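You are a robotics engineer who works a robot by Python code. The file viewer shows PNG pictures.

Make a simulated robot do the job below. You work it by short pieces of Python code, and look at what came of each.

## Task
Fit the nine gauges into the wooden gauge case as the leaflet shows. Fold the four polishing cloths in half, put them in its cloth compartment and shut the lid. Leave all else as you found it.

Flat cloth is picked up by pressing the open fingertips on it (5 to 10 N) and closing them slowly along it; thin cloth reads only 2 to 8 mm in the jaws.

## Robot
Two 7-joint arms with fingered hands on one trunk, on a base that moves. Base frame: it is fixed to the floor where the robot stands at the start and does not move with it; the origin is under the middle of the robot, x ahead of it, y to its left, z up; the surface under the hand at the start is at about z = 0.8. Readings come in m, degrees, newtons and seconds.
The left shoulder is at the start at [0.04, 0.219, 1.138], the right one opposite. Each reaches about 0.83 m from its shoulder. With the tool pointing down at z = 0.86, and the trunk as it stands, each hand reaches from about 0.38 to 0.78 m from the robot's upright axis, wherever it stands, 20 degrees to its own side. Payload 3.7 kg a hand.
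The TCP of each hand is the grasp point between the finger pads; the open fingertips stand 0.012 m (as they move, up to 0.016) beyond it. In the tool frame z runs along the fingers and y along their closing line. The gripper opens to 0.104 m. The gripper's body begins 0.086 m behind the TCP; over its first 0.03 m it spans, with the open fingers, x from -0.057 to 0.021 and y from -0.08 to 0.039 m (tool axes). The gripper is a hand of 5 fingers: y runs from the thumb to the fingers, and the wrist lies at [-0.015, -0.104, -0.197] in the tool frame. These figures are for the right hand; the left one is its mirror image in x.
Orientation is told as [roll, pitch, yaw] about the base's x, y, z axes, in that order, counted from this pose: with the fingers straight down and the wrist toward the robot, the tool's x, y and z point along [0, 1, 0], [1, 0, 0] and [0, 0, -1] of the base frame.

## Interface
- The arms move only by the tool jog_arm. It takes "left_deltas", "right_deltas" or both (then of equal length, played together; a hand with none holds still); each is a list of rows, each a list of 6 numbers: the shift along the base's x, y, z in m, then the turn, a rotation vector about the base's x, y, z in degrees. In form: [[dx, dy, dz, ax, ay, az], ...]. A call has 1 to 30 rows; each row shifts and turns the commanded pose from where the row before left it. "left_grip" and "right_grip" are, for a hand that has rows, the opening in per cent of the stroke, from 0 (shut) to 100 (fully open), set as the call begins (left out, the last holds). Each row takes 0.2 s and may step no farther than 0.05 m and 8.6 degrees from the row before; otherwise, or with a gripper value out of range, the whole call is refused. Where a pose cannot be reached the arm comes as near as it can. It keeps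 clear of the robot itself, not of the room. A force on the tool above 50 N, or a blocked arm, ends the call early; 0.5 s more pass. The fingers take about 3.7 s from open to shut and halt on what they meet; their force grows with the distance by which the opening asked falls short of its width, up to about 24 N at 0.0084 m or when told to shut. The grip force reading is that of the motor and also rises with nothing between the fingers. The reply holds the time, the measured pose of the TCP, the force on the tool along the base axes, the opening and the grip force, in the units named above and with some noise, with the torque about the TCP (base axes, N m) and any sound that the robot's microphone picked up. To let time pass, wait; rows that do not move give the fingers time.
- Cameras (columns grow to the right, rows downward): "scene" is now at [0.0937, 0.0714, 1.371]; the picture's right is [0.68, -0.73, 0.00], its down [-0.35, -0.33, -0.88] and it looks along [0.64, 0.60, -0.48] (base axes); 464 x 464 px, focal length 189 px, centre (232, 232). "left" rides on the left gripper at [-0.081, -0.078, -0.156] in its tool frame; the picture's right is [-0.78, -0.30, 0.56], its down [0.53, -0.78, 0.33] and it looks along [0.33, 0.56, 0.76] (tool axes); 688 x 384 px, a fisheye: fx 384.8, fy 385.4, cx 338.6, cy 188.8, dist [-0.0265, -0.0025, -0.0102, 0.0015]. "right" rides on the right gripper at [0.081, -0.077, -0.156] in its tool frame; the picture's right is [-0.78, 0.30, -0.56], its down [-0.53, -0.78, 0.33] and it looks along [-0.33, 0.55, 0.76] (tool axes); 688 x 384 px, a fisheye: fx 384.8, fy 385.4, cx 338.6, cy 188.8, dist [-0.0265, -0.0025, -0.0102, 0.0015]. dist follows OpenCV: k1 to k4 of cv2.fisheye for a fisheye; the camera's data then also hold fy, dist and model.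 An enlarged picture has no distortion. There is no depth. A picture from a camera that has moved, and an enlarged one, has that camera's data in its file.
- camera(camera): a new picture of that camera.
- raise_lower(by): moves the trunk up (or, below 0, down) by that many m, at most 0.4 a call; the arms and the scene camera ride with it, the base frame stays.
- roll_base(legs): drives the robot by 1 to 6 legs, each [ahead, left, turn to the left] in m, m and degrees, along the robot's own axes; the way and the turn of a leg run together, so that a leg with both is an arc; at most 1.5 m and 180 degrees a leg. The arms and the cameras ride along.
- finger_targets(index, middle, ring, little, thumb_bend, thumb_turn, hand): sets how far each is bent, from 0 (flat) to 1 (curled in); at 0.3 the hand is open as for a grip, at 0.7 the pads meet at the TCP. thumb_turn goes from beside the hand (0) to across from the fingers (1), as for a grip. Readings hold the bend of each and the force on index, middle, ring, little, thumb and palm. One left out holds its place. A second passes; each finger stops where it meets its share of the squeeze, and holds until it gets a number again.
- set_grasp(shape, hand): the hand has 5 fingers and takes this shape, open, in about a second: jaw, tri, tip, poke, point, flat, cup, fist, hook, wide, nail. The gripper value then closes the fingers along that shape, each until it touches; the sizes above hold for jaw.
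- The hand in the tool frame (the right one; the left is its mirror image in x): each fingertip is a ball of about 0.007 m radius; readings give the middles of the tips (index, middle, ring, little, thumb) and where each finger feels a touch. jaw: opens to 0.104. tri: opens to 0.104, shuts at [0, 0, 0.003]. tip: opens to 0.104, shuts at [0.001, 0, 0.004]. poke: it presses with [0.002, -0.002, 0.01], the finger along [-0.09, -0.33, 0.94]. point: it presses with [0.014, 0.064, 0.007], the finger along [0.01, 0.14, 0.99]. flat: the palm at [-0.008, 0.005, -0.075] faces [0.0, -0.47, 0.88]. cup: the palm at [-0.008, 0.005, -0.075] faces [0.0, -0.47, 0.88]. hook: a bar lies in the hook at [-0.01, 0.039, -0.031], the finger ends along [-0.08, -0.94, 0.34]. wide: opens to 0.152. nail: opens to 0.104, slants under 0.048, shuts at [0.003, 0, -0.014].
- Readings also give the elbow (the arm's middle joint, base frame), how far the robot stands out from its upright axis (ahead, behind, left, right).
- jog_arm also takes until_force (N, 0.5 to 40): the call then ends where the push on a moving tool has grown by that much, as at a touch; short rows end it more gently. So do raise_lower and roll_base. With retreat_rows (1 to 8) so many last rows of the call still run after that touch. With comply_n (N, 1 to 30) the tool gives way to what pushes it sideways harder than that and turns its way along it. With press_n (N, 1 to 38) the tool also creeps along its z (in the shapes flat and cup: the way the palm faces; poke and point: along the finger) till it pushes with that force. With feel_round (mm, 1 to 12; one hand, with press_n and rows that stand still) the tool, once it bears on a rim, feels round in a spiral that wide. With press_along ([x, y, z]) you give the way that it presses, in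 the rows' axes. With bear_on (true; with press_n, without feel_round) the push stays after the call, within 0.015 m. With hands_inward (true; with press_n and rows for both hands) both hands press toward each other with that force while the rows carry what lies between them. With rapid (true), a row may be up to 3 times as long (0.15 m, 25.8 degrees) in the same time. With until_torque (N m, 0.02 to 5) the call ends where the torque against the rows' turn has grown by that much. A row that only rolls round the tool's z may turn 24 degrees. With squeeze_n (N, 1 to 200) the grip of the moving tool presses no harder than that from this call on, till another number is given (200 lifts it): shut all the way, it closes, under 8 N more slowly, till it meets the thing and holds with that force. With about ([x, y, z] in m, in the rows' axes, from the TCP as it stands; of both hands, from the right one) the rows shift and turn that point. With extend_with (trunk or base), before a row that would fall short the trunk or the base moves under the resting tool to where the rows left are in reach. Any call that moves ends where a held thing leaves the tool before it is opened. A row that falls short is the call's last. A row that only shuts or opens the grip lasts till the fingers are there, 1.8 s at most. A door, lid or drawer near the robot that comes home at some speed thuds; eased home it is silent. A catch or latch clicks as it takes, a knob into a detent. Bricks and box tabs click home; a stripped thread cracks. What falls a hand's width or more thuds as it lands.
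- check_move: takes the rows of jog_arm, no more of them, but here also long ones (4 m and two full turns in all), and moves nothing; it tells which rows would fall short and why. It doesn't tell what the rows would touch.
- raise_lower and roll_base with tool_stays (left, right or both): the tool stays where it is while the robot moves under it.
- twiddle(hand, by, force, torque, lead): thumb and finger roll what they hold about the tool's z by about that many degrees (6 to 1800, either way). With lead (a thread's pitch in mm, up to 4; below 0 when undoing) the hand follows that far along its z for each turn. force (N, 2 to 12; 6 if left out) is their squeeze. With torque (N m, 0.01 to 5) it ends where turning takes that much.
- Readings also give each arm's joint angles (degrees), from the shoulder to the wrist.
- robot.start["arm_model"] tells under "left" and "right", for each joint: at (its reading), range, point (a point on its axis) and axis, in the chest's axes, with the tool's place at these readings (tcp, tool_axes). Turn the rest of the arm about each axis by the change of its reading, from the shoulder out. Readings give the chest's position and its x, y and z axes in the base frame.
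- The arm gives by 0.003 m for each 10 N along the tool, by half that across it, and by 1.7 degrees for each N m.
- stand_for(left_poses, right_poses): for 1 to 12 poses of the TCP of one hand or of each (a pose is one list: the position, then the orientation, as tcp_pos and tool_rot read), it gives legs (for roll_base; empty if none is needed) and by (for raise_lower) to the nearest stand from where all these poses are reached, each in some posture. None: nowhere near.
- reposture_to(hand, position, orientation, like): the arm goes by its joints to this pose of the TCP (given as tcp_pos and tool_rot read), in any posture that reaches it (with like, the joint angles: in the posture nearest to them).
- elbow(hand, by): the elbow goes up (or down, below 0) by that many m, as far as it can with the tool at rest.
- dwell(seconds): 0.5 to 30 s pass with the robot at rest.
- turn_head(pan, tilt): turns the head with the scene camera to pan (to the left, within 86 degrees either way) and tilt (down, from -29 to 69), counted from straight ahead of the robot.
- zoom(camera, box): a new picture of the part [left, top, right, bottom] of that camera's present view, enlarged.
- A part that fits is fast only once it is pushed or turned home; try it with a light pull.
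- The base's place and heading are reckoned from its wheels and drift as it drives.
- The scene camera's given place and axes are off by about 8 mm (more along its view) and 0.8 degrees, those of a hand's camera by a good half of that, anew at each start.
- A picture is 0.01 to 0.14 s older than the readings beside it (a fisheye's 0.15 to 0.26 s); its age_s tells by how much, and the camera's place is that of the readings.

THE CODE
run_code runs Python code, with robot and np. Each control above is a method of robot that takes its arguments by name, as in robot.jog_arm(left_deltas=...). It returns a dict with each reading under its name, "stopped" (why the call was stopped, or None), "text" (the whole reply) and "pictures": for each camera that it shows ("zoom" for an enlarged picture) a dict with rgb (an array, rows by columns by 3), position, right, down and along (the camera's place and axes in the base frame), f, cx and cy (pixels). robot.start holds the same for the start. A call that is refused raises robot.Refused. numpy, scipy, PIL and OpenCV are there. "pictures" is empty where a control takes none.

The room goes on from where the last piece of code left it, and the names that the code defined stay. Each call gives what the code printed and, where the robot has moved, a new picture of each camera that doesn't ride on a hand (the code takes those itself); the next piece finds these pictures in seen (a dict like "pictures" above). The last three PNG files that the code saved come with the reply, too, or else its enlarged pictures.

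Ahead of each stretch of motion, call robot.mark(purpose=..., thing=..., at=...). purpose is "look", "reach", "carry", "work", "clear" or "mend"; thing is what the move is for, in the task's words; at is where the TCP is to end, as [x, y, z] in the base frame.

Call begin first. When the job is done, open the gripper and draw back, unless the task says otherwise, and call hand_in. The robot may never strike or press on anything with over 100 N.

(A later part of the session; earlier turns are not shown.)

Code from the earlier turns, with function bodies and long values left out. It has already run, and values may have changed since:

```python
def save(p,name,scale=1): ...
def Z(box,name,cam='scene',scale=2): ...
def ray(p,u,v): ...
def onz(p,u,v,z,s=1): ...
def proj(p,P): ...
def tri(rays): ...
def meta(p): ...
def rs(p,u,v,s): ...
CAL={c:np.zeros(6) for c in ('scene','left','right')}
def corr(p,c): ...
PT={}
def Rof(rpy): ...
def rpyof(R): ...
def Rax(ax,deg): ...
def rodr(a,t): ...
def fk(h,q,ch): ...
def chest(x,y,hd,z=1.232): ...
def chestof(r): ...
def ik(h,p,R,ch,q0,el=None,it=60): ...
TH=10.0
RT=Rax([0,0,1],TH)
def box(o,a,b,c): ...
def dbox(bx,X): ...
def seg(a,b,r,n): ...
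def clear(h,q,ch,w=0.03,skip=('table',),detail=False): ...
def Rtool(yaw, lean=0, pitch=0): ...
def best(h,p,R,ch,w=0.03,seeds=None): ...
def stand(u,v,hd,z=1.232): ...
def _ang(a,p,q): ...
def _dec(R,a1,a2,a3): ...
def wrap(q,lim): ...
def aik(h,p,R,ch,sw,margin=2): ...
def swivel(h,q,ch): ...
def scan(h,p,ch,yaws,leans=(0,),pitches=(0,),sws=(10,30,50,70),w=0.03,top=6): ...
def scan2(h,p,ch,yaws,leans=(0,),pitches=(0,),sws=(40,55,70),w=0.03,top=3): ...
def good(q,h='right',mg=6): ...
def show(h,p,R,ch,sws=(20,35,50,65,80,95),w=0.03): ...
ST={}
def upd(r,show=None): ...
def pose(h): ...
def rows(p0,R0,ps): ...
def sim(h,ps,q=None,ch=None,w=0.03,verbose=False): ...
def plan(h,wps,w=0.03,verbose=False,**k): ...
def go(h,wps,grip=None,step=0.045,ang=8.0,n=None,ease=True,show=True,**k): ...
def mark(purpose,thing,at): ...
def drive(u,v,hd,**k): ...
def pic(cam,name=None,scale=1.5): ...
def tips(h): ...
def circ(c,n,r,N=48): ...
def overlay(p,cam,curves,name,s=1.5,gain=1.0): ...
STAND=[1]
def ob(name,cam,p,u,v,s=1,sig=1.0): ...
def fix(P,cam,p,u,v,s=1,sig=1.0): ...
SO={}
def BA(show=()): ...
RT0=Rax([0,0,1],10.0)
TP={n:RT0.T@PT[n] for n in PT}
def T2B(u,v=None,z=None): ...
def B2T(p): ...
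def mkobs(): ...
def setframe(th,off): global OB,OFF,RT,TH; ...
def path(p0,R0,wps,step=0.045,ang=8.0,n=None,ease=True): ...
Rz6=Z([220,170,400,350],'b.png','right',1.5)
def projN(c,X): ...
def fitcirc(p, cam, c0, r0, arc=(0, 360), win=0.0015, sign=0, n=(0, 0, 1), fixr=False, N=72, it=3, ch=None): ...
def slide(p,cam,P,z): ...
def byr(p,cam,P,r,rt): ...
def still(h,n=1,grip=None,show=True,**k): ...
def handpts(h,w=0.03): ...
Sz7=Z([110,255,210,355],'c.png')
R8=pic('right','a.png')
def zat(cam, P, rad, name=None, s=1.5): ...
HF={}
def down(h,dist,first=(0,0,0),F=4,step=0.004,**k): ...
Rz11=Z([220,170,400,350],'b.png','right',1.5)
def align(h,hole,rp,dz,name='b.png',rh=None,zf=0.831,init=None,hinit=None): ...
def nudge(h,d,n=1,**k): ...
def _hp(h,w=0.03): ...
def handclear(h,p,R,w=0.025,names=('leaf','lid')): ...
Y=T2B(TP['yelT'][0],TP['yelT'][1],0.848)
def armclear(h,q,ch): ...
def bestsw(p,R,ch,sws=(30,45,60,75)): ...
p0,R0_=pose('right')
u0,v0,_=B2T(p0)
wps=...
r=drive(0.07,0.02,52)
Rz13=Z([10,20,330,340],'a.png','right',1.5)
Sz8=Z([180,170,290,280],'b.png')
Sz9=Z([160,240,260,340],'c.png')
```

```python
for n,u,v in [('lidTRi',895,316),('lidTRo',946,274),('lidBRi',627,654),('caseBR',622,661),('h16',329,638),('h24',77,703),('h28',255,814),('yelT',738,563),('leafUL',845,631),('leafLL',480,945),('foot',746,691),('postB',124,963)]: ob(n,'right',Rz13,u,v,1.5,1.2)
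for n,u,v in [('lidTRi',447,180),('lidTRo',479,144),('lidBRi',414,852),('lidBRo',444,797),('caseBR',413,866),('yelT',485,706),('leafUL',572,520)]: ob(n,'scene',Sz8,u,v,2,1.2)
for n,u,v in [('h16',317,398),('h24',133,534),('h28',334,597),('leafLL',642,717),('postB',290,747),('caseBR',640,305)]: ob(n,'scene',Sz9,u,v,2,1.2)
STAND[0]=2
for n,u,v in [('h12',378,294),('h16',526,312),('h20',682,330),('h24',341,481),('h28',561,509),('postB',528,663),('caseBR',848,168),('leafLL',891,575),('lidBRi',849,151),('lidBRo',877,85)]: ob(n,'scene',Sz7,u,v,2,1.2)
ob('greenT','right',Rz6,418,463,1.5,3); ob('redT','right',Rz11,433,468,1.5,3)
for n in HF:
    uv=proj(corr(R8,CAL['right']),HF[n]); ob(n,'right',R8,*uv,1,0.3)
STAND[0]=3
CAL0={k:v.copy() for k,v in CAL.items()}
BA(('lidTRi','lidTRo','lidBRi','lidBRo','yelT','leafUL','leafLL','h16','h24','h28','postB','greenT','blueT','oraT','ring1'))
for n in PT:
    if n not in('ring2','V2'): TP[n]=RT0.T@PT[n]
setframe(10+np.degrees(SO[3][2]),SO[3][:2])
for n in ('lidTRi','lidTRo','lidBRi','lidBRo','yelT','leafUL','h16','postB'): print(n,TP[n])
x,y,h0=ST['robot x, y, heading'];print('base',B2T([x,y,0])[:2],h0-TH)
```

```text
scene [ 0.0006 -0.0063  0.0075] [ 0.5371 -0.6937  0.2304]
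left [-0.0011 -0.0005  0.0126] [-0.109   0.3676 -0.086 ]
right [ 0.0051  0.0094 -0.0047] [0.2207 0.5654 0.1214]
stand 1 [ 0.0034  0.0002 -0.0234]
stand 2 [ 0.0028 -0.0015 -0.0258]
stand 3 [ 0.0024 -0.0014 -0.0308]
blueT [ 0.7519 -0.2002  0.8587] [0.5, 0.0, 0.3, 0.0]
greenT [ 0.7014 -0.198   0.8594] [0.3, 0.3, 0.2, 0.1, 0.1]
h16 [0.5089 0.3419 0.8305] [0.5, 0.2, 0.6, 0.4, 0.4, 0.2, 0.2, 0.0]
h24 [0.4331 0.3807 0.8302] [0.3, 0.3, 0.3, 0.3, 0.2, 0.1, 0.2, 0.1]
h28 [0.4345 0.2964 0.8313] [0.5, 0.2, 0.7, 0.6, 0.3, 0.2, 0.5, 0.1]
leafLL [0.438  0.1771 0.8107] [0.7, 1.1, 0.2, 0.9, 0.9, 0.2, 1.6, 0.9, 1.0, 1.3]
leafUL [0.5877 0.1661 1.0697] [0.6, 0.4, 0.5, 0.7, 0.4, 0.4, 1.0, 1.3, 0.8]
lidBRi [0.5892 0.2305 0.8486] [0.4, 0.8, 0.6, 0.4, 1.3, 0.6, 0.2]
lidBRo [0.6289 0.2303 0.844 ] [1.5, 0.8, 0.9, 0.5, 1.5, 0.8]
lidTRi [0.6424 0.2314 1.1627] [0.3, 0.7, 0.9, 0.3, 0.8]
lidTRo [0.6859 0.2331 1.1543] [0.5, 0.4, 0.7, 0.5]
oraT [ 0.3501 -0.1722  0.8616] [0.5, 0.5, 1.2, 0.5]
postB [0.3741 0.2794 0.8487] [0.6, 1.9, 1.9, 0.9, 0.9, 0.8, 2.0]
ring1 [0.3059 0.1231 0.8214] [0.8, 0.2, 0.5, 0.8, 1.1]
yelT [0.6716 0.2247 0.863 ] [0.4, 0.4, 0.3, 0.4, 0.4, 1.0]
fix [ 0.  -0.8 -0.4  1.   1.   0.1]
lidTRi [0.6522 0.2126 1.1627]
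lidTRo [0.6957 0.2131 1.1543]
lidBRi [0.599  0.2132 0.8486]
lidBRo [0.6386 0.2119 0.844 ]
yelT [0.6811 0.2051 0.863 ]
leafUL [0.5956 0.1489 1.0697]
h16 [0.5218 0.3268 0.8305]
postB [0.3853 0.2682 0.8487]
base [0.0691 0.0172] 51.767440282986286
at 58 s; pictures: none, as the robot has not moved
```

```python
ch=chestof(ST); Y=T2B(TP['yelT'][0],TP['yelT'][1],0.848); Ry=Rtool(80,22)
show('right',Y,Ry,ch,(40,45,50,55,60,70),w=0.025)
Ph=T2B(0.66,0.08,1.18); Rh=Rtool(70,15)
for sw in (40,50,60,70,80): print(sw,[q.round().astype(int).tolist() for q in aik('right',Ph,Rh,ch,sw)])
qa=np.array(ST['right_joint angles'])
qb=[q for q in aik('right',Ph,Rh,ch,60) if q[5]>0][0]
for s in np.linspace(0,1,11):
    q=qa+(qb-qa)*s; t,R,_,_=fk('right',q,ch); print(round(s,1),B2T(t),rpyof(R).round(),clear('right',q,ch))
wps=[(T2B(0.72,0.13,1.05),Rtool(80,22)),(T2B(0.70,0.18,0.94),Ry),(Y+[0,0,0.04]+RT@[0.004,-0.004,0],Ry),(Y,Ry)]
ps=path(Ph,Rh,wps); q=sim('right',ps,q=qb,verbose=True,w=0.025)
```

```text
sw 40 0.025 lid/hand [[91, 50, -144, 60, 7, 41, 107]]
   sw 45 0.025 lid/hand [[89, 52, -138, 60, 0, 41, 111]]
   sw 50 0.025 lid/hand [[86, 54, -132, 60, -7, 41, 115]]
   sw 55 0.025 lid/hand [[83, 55, -125, 60, -14, 41, 119]]
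   sw 60 0.025 lid/hand [[79, 56, -117, 60, -21, 42, 122], [79, 56, -117, 60, 159, -42, -58]]
   sw 70 0.025 lid/hand [[71, 58, -101, 60, -35, 45, 129], [71, 58, -101, 60, 145, -45, -51]]
40 [[-2, 138, -23, 95, 0, 49, 131]]
50 [[2, 131, -19, 95, -13, 50, 141]]
60 [[5, 124, -15, 95, -25, 53, 150], [5, 124, -15, 95, 155, -53, -30]]
70 [[8, 117, -10, 95, -36, 57, 158], [8, 117, -10, 95, 144, -57, -22]]
80 [[11, 110, -5, 95, -46, 62, 165], [11, 110, -5, 95, 134, -62, -15]]
0.0 [0.5638 0.1248 1.1997] [-0. -0. 18.] (np.float64(0.09977026923763174), 'lid/hand')
0.1 [0.5548 0.1423 1.1651] [15. 19. -1.] (np.float64(0.07718883941979413), 'leaf/hand')
0.2 [0.5591 0.1474 1.1421] [ 17.  39. -27.] (np.float64(0.05198555584015482), 'leaf/hand')
0.3 [0.5762 0.1382 1.1243] [ -0.  53. -69.] (np.float64(0.02732487466756201), 'leaf/hand')
0.4 [0.5997 0.1147 1.1093] [ -28.   50. -121.] (np.float64(0.011533883245317112), 'leaf/hand')
0.5 [0.622  0.0816 1.0992] [ -38.   35. -158.] (np.float64(0.014183898503631644), 'leaf/hand')
0.6 [0.6384 0.0475 1.0982] [-34.  20. 175.] (np.float64(0.026498304167479773), 'leaf/hand')
0.7 [0.6484 0.023  1.1087] [-25.   8. 149.] (np.float64(0.04416808739271736), 'leaf/hand')
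0.8 [0.6542 0.0174 1.1293] [-12.   0. 124.] (np.float64(0.06781965415973853), 'leaf/hand')
0.9 [0.658  0.036  1.1554] [  1.  -2. 100.] (np.float64(0.09547577921696762), 'leaf/hand')
1.0 [0.66   0.0799 1.1801] [15.  0. 78.] (np.float64(0.10290910873335254), 'lid/hand')
0 [0.6739 0.086  1.1627] [ -0. 121. -11.  92. -25.  54. 148.] 60 0.097 lid/hand 0.0
1 [0.6961 0.0982 1.1295] [-14. 117.  -1.  84. -24.  56. 142.] 61 0.077 lid/hand 0.0
2 [0.7125 0.1121 1.0938] [-30. 116.  10.  76. -21.  57. 136.] 59 0.068 lid/hand 0.0
3 [0.7199 0.1276 1.0558] [-46. 118.  18.  69. -15.  59. 128.] 55 0.062 lid/hand 0.0001
4 [0.7173 0.1443 1.0176] [-55. 119.  22.  68. -11.  55. 124.] 51 0.054 lid/hand 0.0001
5 [0.7098 0.1617 0.9804] [-63. 121.  26.  67.  -8.  51. 121.] 48 0.042 lid/hand 0.0
6 [0.7008 0.1786 0.9433] [-65. 125.  23.  67.   2.  46. 114.] 43 0.032 lid/hand 0.0305
7 [0.6896 0.1956 0.9068] [-65. 131.  17.  67.  17.  43. 105.] 36 0.032 lid/hand 0.0739
8 [0.6824 0.2041 0.8667] [-65. 136.  12.  66.  32.  43.  94.] 29 0.032 lid/hand 0.1247
9 [0.6811 0.2051 0.848 ] [-65. 140.   7.  65.  42.  44.  87.] 23 0.033 lid/hand 0.1481
sim worst (np.float64(0.032), 'lid/hand', 8) err 0.1481 end q [-65. 140.   7.  65.  42.  44.  87.] sw 23 rows 10
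at 58 s; pictures: none, as the robot has not moved
```

```python
res=[]
for u in (0.68,0.72,0.76,0.8):
  for v in (-0.05,0.0,0.05,0.1,0.14):
    for z in (1.1,1.15,1.2,1.25):
      for sw in (60,70,80,90):
        Ph=T2B(u,v,z)
        for qb in aik('right',Ph,Ry,ch,sw):
            if qb[5]>0 and qb[0]>50 and -138<qb[2]<0 and qb[3]>28 and qb[6]<160:
                c=min(clear('right',qa+(qb-qa)*s,ch)[0] for s in np.linspace(0,1,11))
                zmin=min(fk('right',qa+(qb-qa)*s,ch)[0][2] for s in np.linspace(0,1,11))
                res.append((round(c,3),(u,v,z),sw,qb.round().astype(int).tolist(),round(zmin,3)))
res.sort(key=lambda x:-x[0])
for x in res[:25]: print(x)
```

```text
(np.float64(0.081), (0.76, -0.05, 1.25), 90, [145, 67, -137, 31, -40, 109, 131], np.float64(1.2))
(np.float64(0.073), (0.76, 0.0, 1.25), 90, [139, 65, -131, 35, -40, 104, 136], np.float64(1.2))
(np.float64(0.07), (0.68, 0.1, 1.25), 90, [152, 69, -137, 70, -41, 84, 158], np.float64(1.2))
(np.float64(0.067), (0.72, 0.1, 1.25), 90, [138, 65, -126, 55, -41, 90, 151], np.float64(1.2))
(np.float64(0.067), (0.76, 0.0, 1.2), 90, [139, 72, -132, 45, -41, 97, 136], np.float64(1.182))
(np.float64(0.066), (0.76, 0.05, 1.25), 90, [132, 62, -123, 36, -41, 100, 140], np.float64(1.2))
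(np.float64(0.065), (0.76, -0.05, 1.1), 90, [132, 83, -130, 51, -46, 92, 128], np.float64(1.1))
(np.float64(0.062), (0.76, 0.1, 1.25), 90, [126, 57, -115, 33, -42, 98, 142], np.float64(1.2))
(np.float64(0.061), (0.68, 0.1, 1.2), 90, [149, 74, -138, 76, -44, 79, 157], np.float64(1.18))
(np.float64(0.061), (0.72, 0.05, 1.15), 90, [143, 79, -137, 68, -45, 82, 146], np.float64(1.144))
(np.float64(0.061), (0.76, 0.0, 1.15), 90, [133, 77, -128, 51, -44, 92, 135], np.float64(1.145))
(np.float64(0.06), (0.76, 0.05, 1.2), 90, [129, 68, -122, 45, -42, 94, 140], np.float64(1.181))
(np.float64(0.059), (0.76, 0.05, 1.25), 80, [137, 60, -137, 36, -32, 98, 137], np.float64(1.195))
(np.float64(0.057), (0.72, 0.14, 1.25), 90, [130, 61, -118, 52, -42, 88, 153], np.float64(1.2))
(np.float64(0.056), (0.76, 0.05, 1.2), 80, [137, 66, -138, 45, -33, 91, 137], np.float64(1.17))
(np.float64(0.055), (0.72, 0.1, 1.2), 90, [134, 70, -124, 62, -43, 84, 151], np.float64(1.18))
(np.float64(0.055), (0.76, 0.1, 1.2), 90, [122, 63, -114, 43, -43, 91, 143], np.float64(1.183))
(np.float64(0.053), (0.76, 0.0, 1.1), 90, [117, 80, -115, 54, -46, 88, 133], np.float64(1.1))
(np.float64(0.053), (0.76, 0.05, 1.15), 90, [122, 73, -117, 51, -44, 88, 139], np.float64(1.144))
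(np.float64(0.053), (0.76, 0.1, 1.25), 80, [130, 55, -129, 33, -33, 96, 140], np.float64(1.197))
(np.float64(0.051), (0.68, 0.14, 1.2), 90, [135, 70, -123, 74, -45, 77, 160], np.float64(1.179))
(np.float64(0.05), (0.68, 0.1, 1.15), 90, [141, 78, -134, 80, -47, 75, 155], np.float64(1.143))
(np.float64(0.049), (0.72, 0.14, 1.25), 80, [137, 58, -133, 52, -33, 85, 150], np.float64(1.198))
(np.float64(0.049), (0.76, 0.05, 1.15), 80, [132, 70, -136, 51, -35, 86, 135], np.float64(1.137))
(np.float64(0.048), (0.72, 0.05, 1.1), 90, [126, 82, -123, 71, -47, 78, 143], np.float64(1.1))
at 58 s; pictures: none, as the robot has not moved
```

```python
Ph=T2B(0.76,0.02,1.2)
qb=[q for q in aik('right',Ph,Ry,ch,88) if q[5]>0 and q[0]>50][0]; print(qb, min(clear('right',qa+(qb-qa)*s,ch)[0] for s in np.linspace(0,1,21)))
wps=[(T2B(0.735,0.11,1.05),Ry),(T2B(0.705,0.17,0.96),Ry),(Y+[0,0,0.045]+RT@[0.006,-0.006,0],Ry)]
ps=path(Ph,Ry,wps+[(Y,Ry)]); q=sim('right',ps,q=qb,verbose=True,w=0.025)
mark('reach','yellow plug gauge 16',Y)
r=upd(robot.reposture_to(hand='right',position=[float(x) for x in Ph],orientation=[float(x) for x in rpyof(Ry)],like=[float(x) for x in qb]),'r')
R14=pic('right','b.png')
```

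```text
[ 136.6003   69.8124 -131.1255   45.4794  -39.992    95.0523  137.1146] 0.06305087619689953
0 [0.7583 0.0311 1.1804] [ 135.   71. -131.   49.  -40.   91.  137.] 86 0.128 wall/arm 0.0
1 [0.7537 0.0516 1.1452] [ 131.   72. -132.   55.  -39.   85.  138.] 83 0.133 wall/arm 0.0001
2 [0.7478 0.0725 1.1103] [ 127.   73. -132.   59.  -37.   78.  137.] 79 0.118 lid/hand 0.0
3 [0.7408 0.0937 1.0759] [ 122.   72. -133.   62.  -35.   71.  136.] 75 0.1 lid/hand 0.0
4 [0.733  0.1153 1.0418] [ 117.   70. -133.   64.  -32.   65.  134.] 71 0.082 lid/hand 0.0
5 [0.7224 0.1382 1.0094] [ 112.   68. -133.   66.  -29.   59.  133.] 67 0.062 lid/hand 0.0
6 [0.7105 0.1603 0.9769] [ 106.   66. -132.   67.  -26.   53.  131.] 63 0.044 lid/hand 0.0
7 [0.6997 0.1794 0.9423] [ 100.   63. -131.   67.  -23.   48.  129.] 60 0.03 lid/hand 0.0
8 [0.6898 0.1957 0.906 ] [  94.   59. -129.   65.  -20.   44.  126.] 58 0.024 lid/hand 0.0
9 [0.6831 0.2036 0.8663] [  86.   56. -126.   62.  -16.   42.  121.] 56 0.024 lid/hand 0.0
10 [0.6811 0.2051 0.848 ] [  83.   55. -125.   59.  -14.   41.  119.] 55 0.025 lid/hand 0.0
sim worst (np.float64(0.024), 'lid/hand', 9) err 0.0001 end q [  83.   55. -125.   59.  -14.   41.  119.] sw 55 rows 11
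right T [0.7604 0.0199 1.1996] rot [21.8, 0.2, 88.1] F [0.2, -0.2, -0.3] w 0.0304 gf 0.1 ff [0.0, 0.0, 0.0, 0.0, 0.1, 0.0] q [132.8, 70.5, -123.8, 44.9, -43.8, 96.4, 138.2] sw 92
at 64 s; pictures: scene, b.png
```

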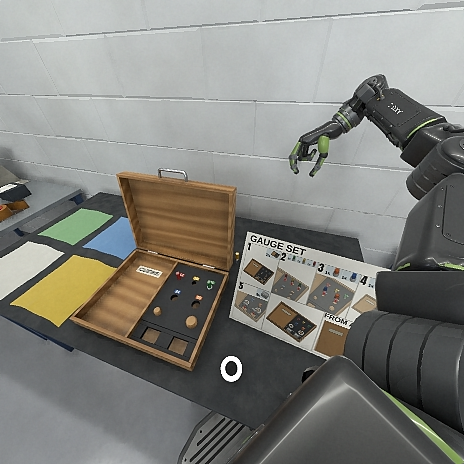

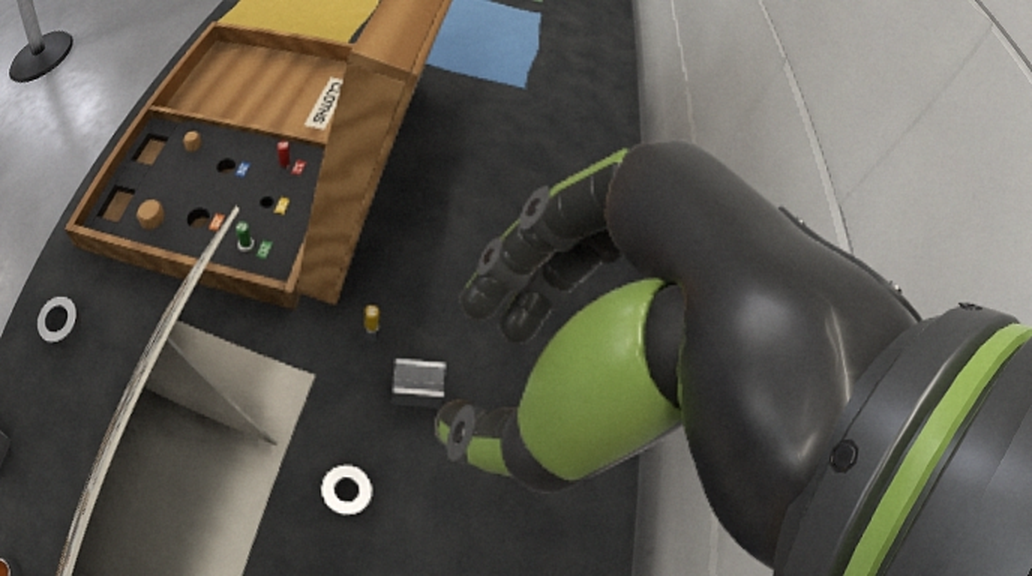

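```python
Rz14=Z([190,170,370,350],'c.png','right',1.5)
wps=[(T2B(0.735,0.11,1.05),Ry),(T2B(0.708,0.168,0.955),Ry)]
rw=plan('right',wps,w=0.03)
go('right',wps,grip=26)
print(clear('right',ST['right_joint angles'],chestof(ST),detail=True))
R15=pic('right','b.png'); Sz10=Z([200,170,340,310],'a.png')
```

```text
sim worst (np.float64(0.039), 'lid/hand', 7) err 0.0001 end q [ 100.   65. -126.   66.  -28.   52.  131.] sw 64 rows 8
every row is in reach
right T [0.7072 0.1678 0.9555] rot [22.3, -0.1, 88.1] F [0.4, 0.1, -0.2] w 0.0284 gf 0.1 ff [0.0, 0.1, 0.0, 0.0, 0.0, 0.0] q [97.2, 65.8, -122.1, 65.9, -30.1, 52.6, 132.1] sw 67
>> None ["right joints allow a turn about the tool's z of: [20.0, -40.0]"]
{'leaf/hand': np.float64(0.08527894177672032), 'leaf/arm': np.float64(0.10708208420586161), 'lid/hand': np.float64(0.040860119291968616), 'lid/arm': np.float64(0.14184384062741634), 'handle/hand': np.float64(0.21715501143764138), 'handle/arm': np.float64(0.29605977980995607), 'table/arm': np.float64(0.28191916477825013), 'wall/hand': np.float64(0.18732016709829552), 'wall/arm': np.float64(0.17730636841144382)}
at 66 s; pictures: scene, c.png, b.png, a.png
```

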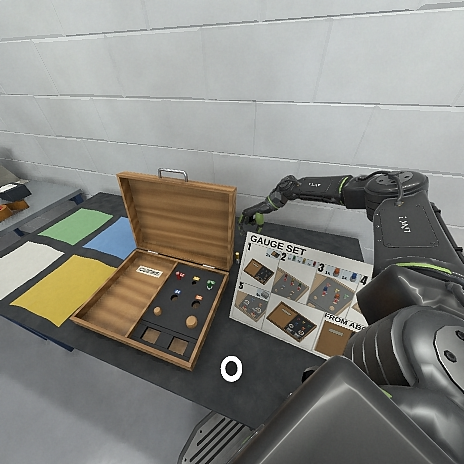

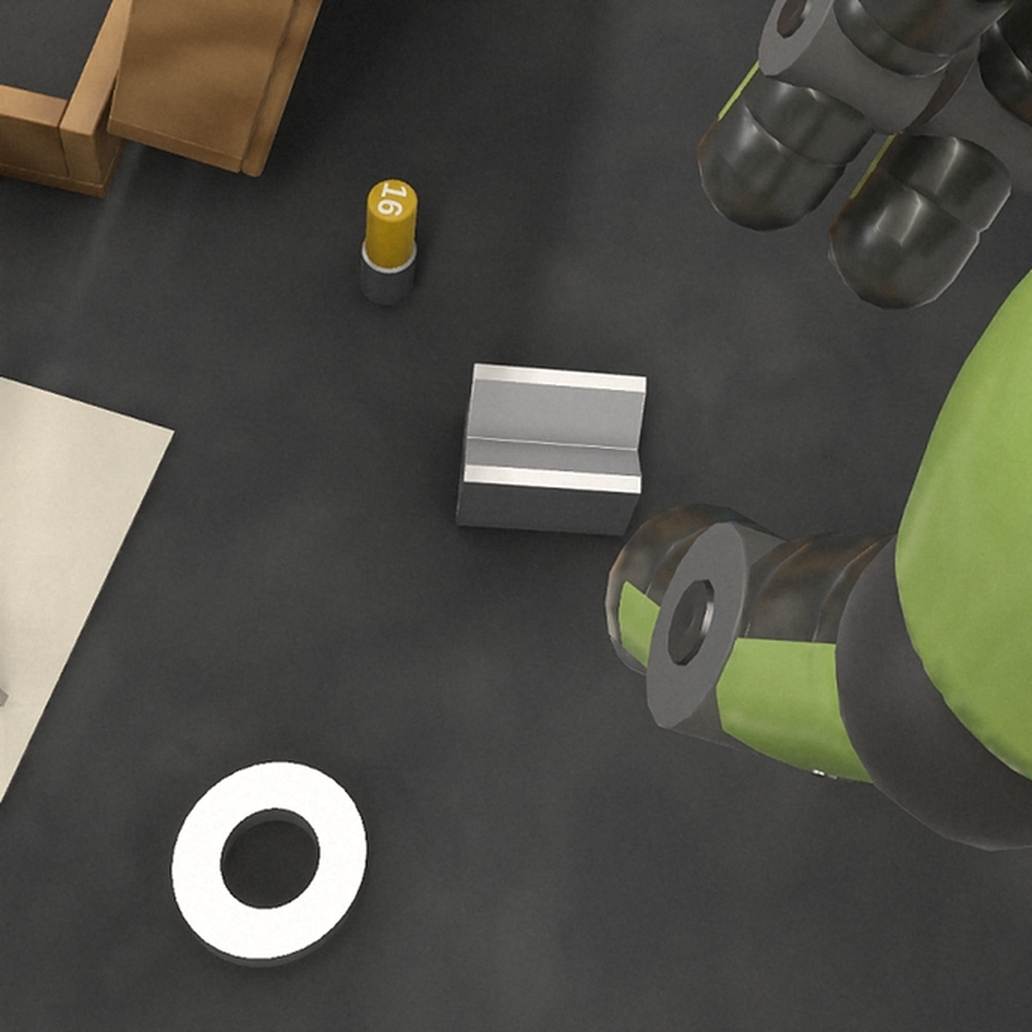

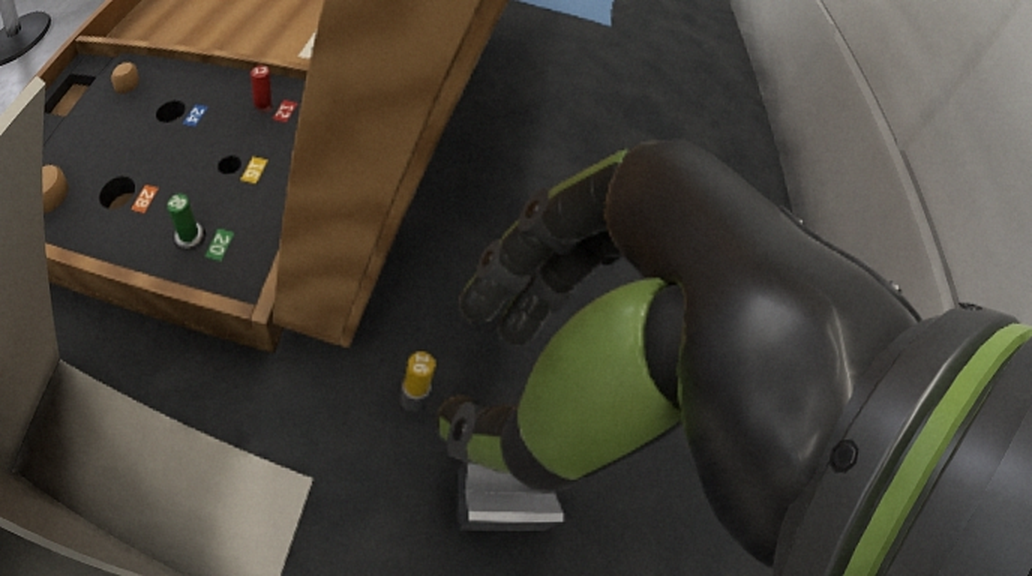

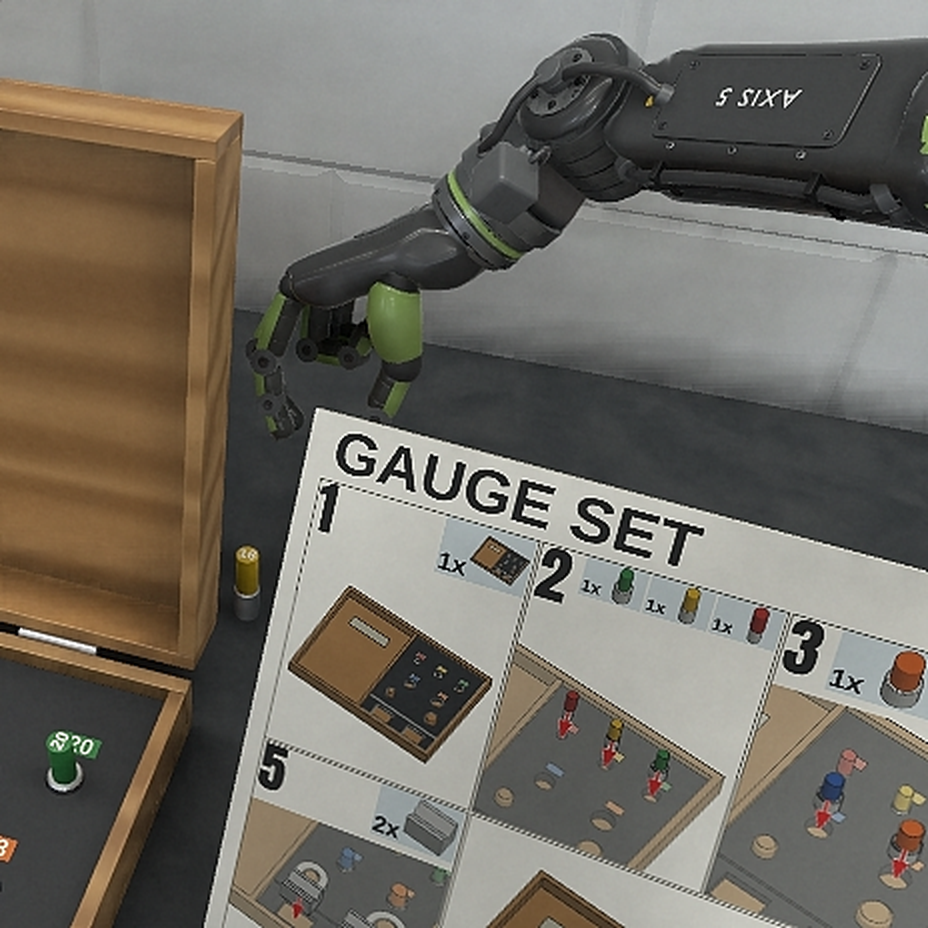

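```python
Rz15=Z([205,185,345,325],'b.png','right',1.5)
c=corr(Rz15,CAL['right']); c14=corr(Rz14,CAL['right']); c15=corr(R15,CAL['right'])
print('yel14',B2T(onz(c14,392,200,0.860,1.5)),'yel15',B2T(onz(c15,422,363,0.860,1.5)),B2T(tri([rs(c14,392,200,1.5),rs(c15,422,363,1.5)])[0]))
print('lidBRo',B2T(tri([rs(c14,260,176,1.5),rs(c15,349,347,1.5)])[0]), B2T(onz(c15,349,347,0.844,1.5)))
P,e=tri([rs(c14,640,477,1.5),rs(c15,561,512,1.5)]);print('V2 corner',B2T(P),e)
V2c=[B2T(onz(c14,u,v,P[2],1.5)) for u,v in [(475,364),(646,377),(640,493),(465,481)]]; print(V2c,[np.linalg.norm(V2c[i]-V2c[i-1]) for i in range(4)],np.mean(V2c,0),np.degrees(np.arctan2(*(V2c[1]+V2c[2]-V2c[0]-V2c[3])[[1,0]])))
P2,r2,e=fitcirc(Rz14,'right',onz(c14,269,860,0.82,1.5),0.025,sign=-1,win=0.002);print('ring2',B2T(P2),r2,e,fitcirc(Rz14,'right',P2,0.0125,sign=1)[1])
```

```text
yel14 [0.6879 0.2054 0.86  ] yel15 [0.6885 0.2055 0.86  ] [0.6884 0.2034 0.8641]
lidBRo [0.648  0.2114 0.8452] [0.648 0.212 0.844]
V2 corner [0.7749 0.1453 0.8412] [0.0002, 0.0002]
[array([0.7219, 0.169 , 0.8412]), array([0.7711, 0.1762, 0.8412]), array([0.7759, 0.1408, 0.8412]), array([0.7271, 0.1339, 0.8412])] [np.float64(0.035447549882654535), np.float64(0.049769781226639186), np.float64(0.03570986488729851), np.float64(0.0492634545668933)] [0.749  0.155  0.8412] 8.18120248703125
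ring2 [0.7013 0.0319 0.82  ] 0.024048991774833578 0.0681193048195837 0.012397468465442438
at 66 s; pictures: b.png
```

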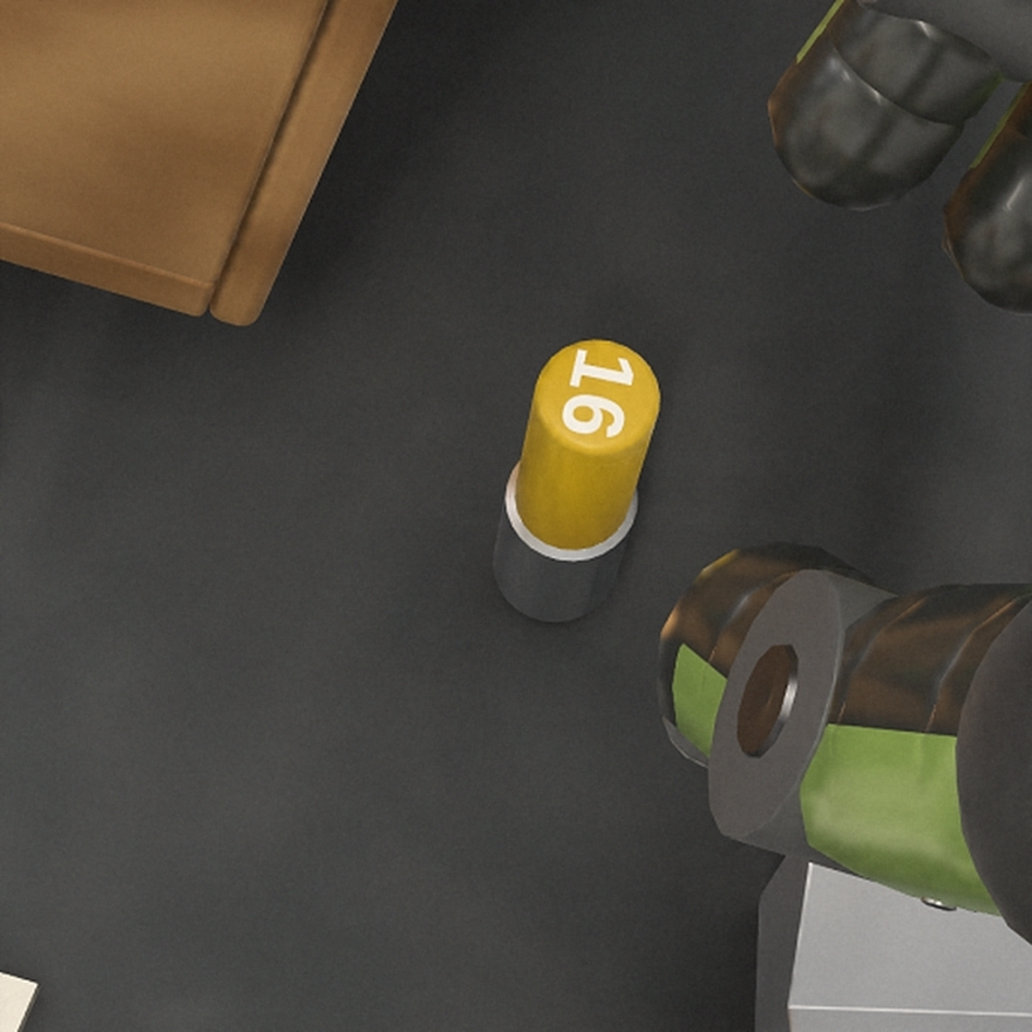

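```python
def go(h,wps,grip=None,step=0.045,ang=8.0,n=None,ease=True,show=True,rest=0,**k):
    p0,R0=pose(h);rw=rows(p0,R0,path(p0,R0,wps,step,ang,n,ease))+[[0.]*6]*rest
    while rw:
        a={h+'_deltas':rw[:30]};rw=rw[30:]
        if grip is not None: a[h+'_grip']=float(grip)
        r=upd(robot.jog_arm(**a,**k),h[0] if show and not rw else None)
        if r.get('stopped'): upd(r,h[0]); break
    return r
Ry=Rtool(80,20)
go('right',[(T2B(0.694,0.2,0.89),Ry)],step=0.03,rest=1)
print(armclear('right',ST['right_joint angles'],chestof(ST)))
Rz16=zat('right',T2B(0.688,0.204,0.845),0.04,'b.png'); c=corr(Rz16,CAL['right'])
Sz10=Z([200,170,340,310],'a.png')
```

```text
right T [0.6939 0.2008 0.8897] rot [20.0, 0.1, 88.7] F [0.4, 0.1, -0.2] w 0.0284 gf 0.1 ff [0.0, 0.0, 0.0, 0.1, 0.0, 0.0] q [86.8, 59.3, -119.7, 63.1, -26.5, 44.1, 127.1] sw 62
>> None ["right joints allow a turn about the tool's z of: [20.0, -30.0]"]
0.07421426992553554
at 67 s; pictures: scene, b.png, a.png
```

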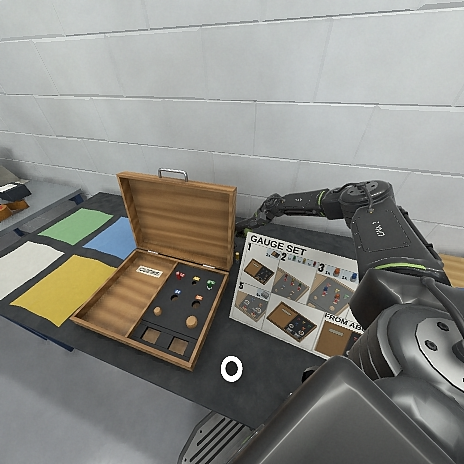

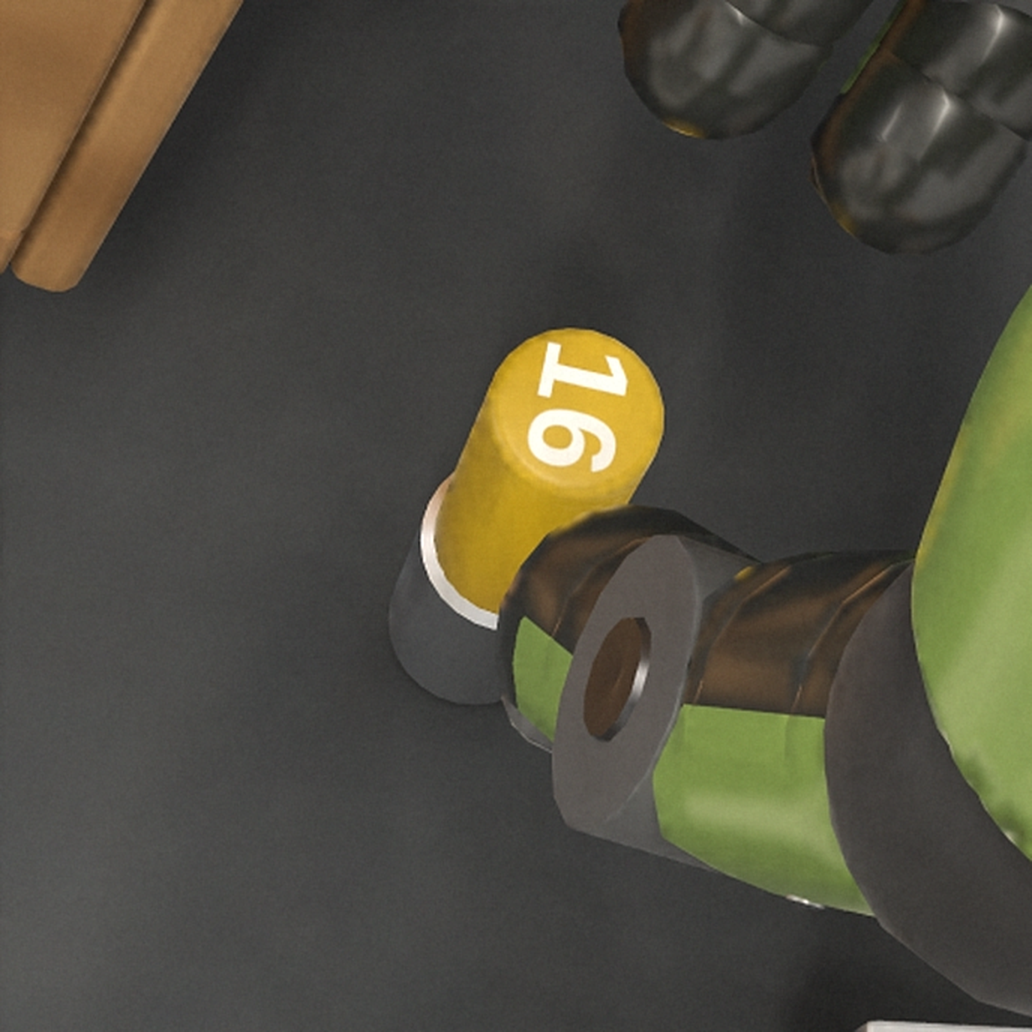

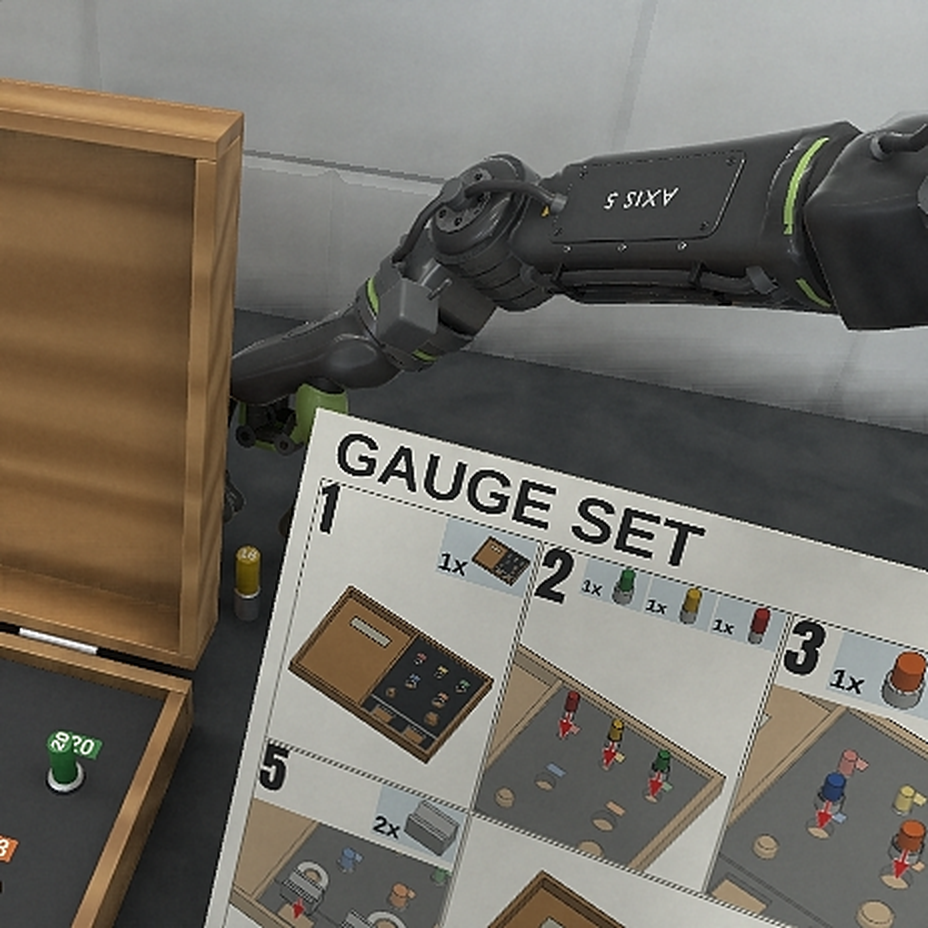

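```python
top,rt,e=fitcirc(Rz16,'right',onz(c,574,410,0.860,1.5),0.007,(85,275),ch=(-1,-1,1),win=0.0007);print('top',B2T(top),rt,e,B2T(byr(Rz16,'right',top,rt,0.00700)))
c15z=corr(Rz15,CAL['right'])
t2,rt2,e=fitcirc(Rz15,'right',onz(c15z,597,395,0.860,1.5),0.007,(85,275),ch=(-1,-1,1),win=0.0007);print('top',B2T(t2),rt2,e)
def ro(p,cam,P): o=corr(p,CAL[cam])['position']; return o,(P-o)/np.linalg.norm(P-o)
print(B2T(tri([ro(Rz16,'right',top),ro(Rz15,'right',t2)])[0]))
sh,rs_,e=fitcirc(Rz16,'right',top-[0,0,0.031],0.008,(-85,10),win=0.0012,sign=-1,fixr=True);print('sh',B2T(sh),e)
bo,rb,e=fitcirc(Rz16,'right',top-[0,0,0.055],0.008,(-85,20),win=0.0012,sign=-1,fixr=True);print('bo',B2T(bo),e)
overlay(Rz16,'right',[('cyan',circ(top,[0,0,1],rt)),('cyan',circ(sh,[0,0,1],rs_)),('cyan',circ(bo,[0,0,1],rb))]+[('red',circ(t,t-Rz16['position'],0.007)) for t in tips('right')[[0,1,4]]],'b.png',gain=1.5)
print(ST['right_fingertips'])
```

```text
top [0.6877 0.2048 0.86  ] 0.00688503926134145 0.022538071756125076 [0.6881 0.2063 0.8566]
top [0.6889 0.2045 0.86  ] 0.0069731855388320135 0.03382562406842839
[0.6891 0.2103 0.8469]
sh [0.688  0.2049 0.829 ] 0.02679427647943935
bo [0.6881 0.2054 0.805 ] 0.031109805678042668
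[[0.0085, 0.0201, 0.0045], [-0.0091, 0.0206, 0.0034], [-0.0244, -0.0074, -0.0547], [-0.0367, -0.0082, -0.0628], [0.0, -0.0216, 0.003]]
at 67 s; pictures: b.png
```

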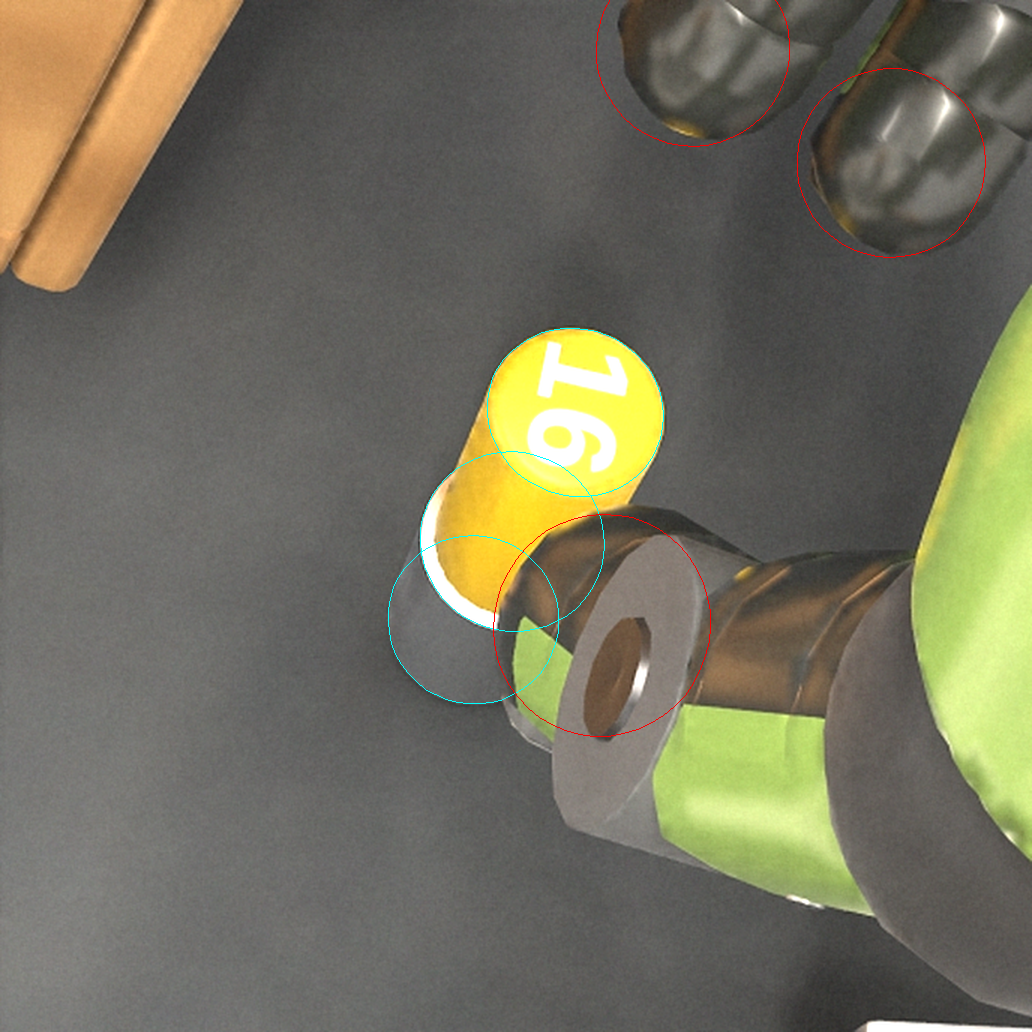

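```python
Pg=T2B(0.6879,0.2050,0.8445)-Ry@np.array([0,0.0,0.0035])
go('right',[(Pg,Ry)],step=0.022)
print(armclear('right',ST['right_joint angles'],chestof(ST)))
r=still('right',3,grip=0,squeeze_n=12); print(ST['right_fingertips'],ST['right_touch'])
zg=pose('right')[0][2]
Rz17=zat('right',T2B(0.688,0.205,0.835),0.035,'b.png'); Sz11=Z([215,235,255,275],'a.png')
```

```text
right T [0.6896 0.2042 0.8484] rot [20.1, 0.1, 88.2] F [0.3, 0.1, 0.1] w 0.0284 gf 0.0 ff [0.0, 0.0, 0.1, 0.1, 0.0, 0.0] q [79.5, 56.4, -116.9, 59.0, -23.0, 41.9, 122.4] sw 60
>> None ["right joints allow a turn about the tool's z of: [30.0, -30.0]"]
0.049449811787788546
right T [0.6895 0.2042 0.8484] rot [20.1, 0.1, 88.2] F [0.4, 0.2, 0.1] w 0.0073 gf 10.0 ff [5.1, 3.8, 0.1, 0.1, 8.7, 0.1] q [79.4, 56.4, -116.9, 59.0, -23.0, 41.9, 122.4] sw 60
>> None ["right joints allow a turn about the tool's z of: [30.0, -30.0]"]
[[0.0092, 0.0104, 0.004], [-0.0087, 0.0077, 0.0038], [-0.0248, -0.0075, -0.0627], [-0.036, -0.0078, -0.0688], [-0.0007, -0.0118, 0.0009]] [[0.0063, 0.0057, 0.0029], [-0.0046, 0.005, 0.0103], None, None, [0.0004, -0.0054, 0.0026]]
at 71 s; pictures: scene, b.png, a.png
```

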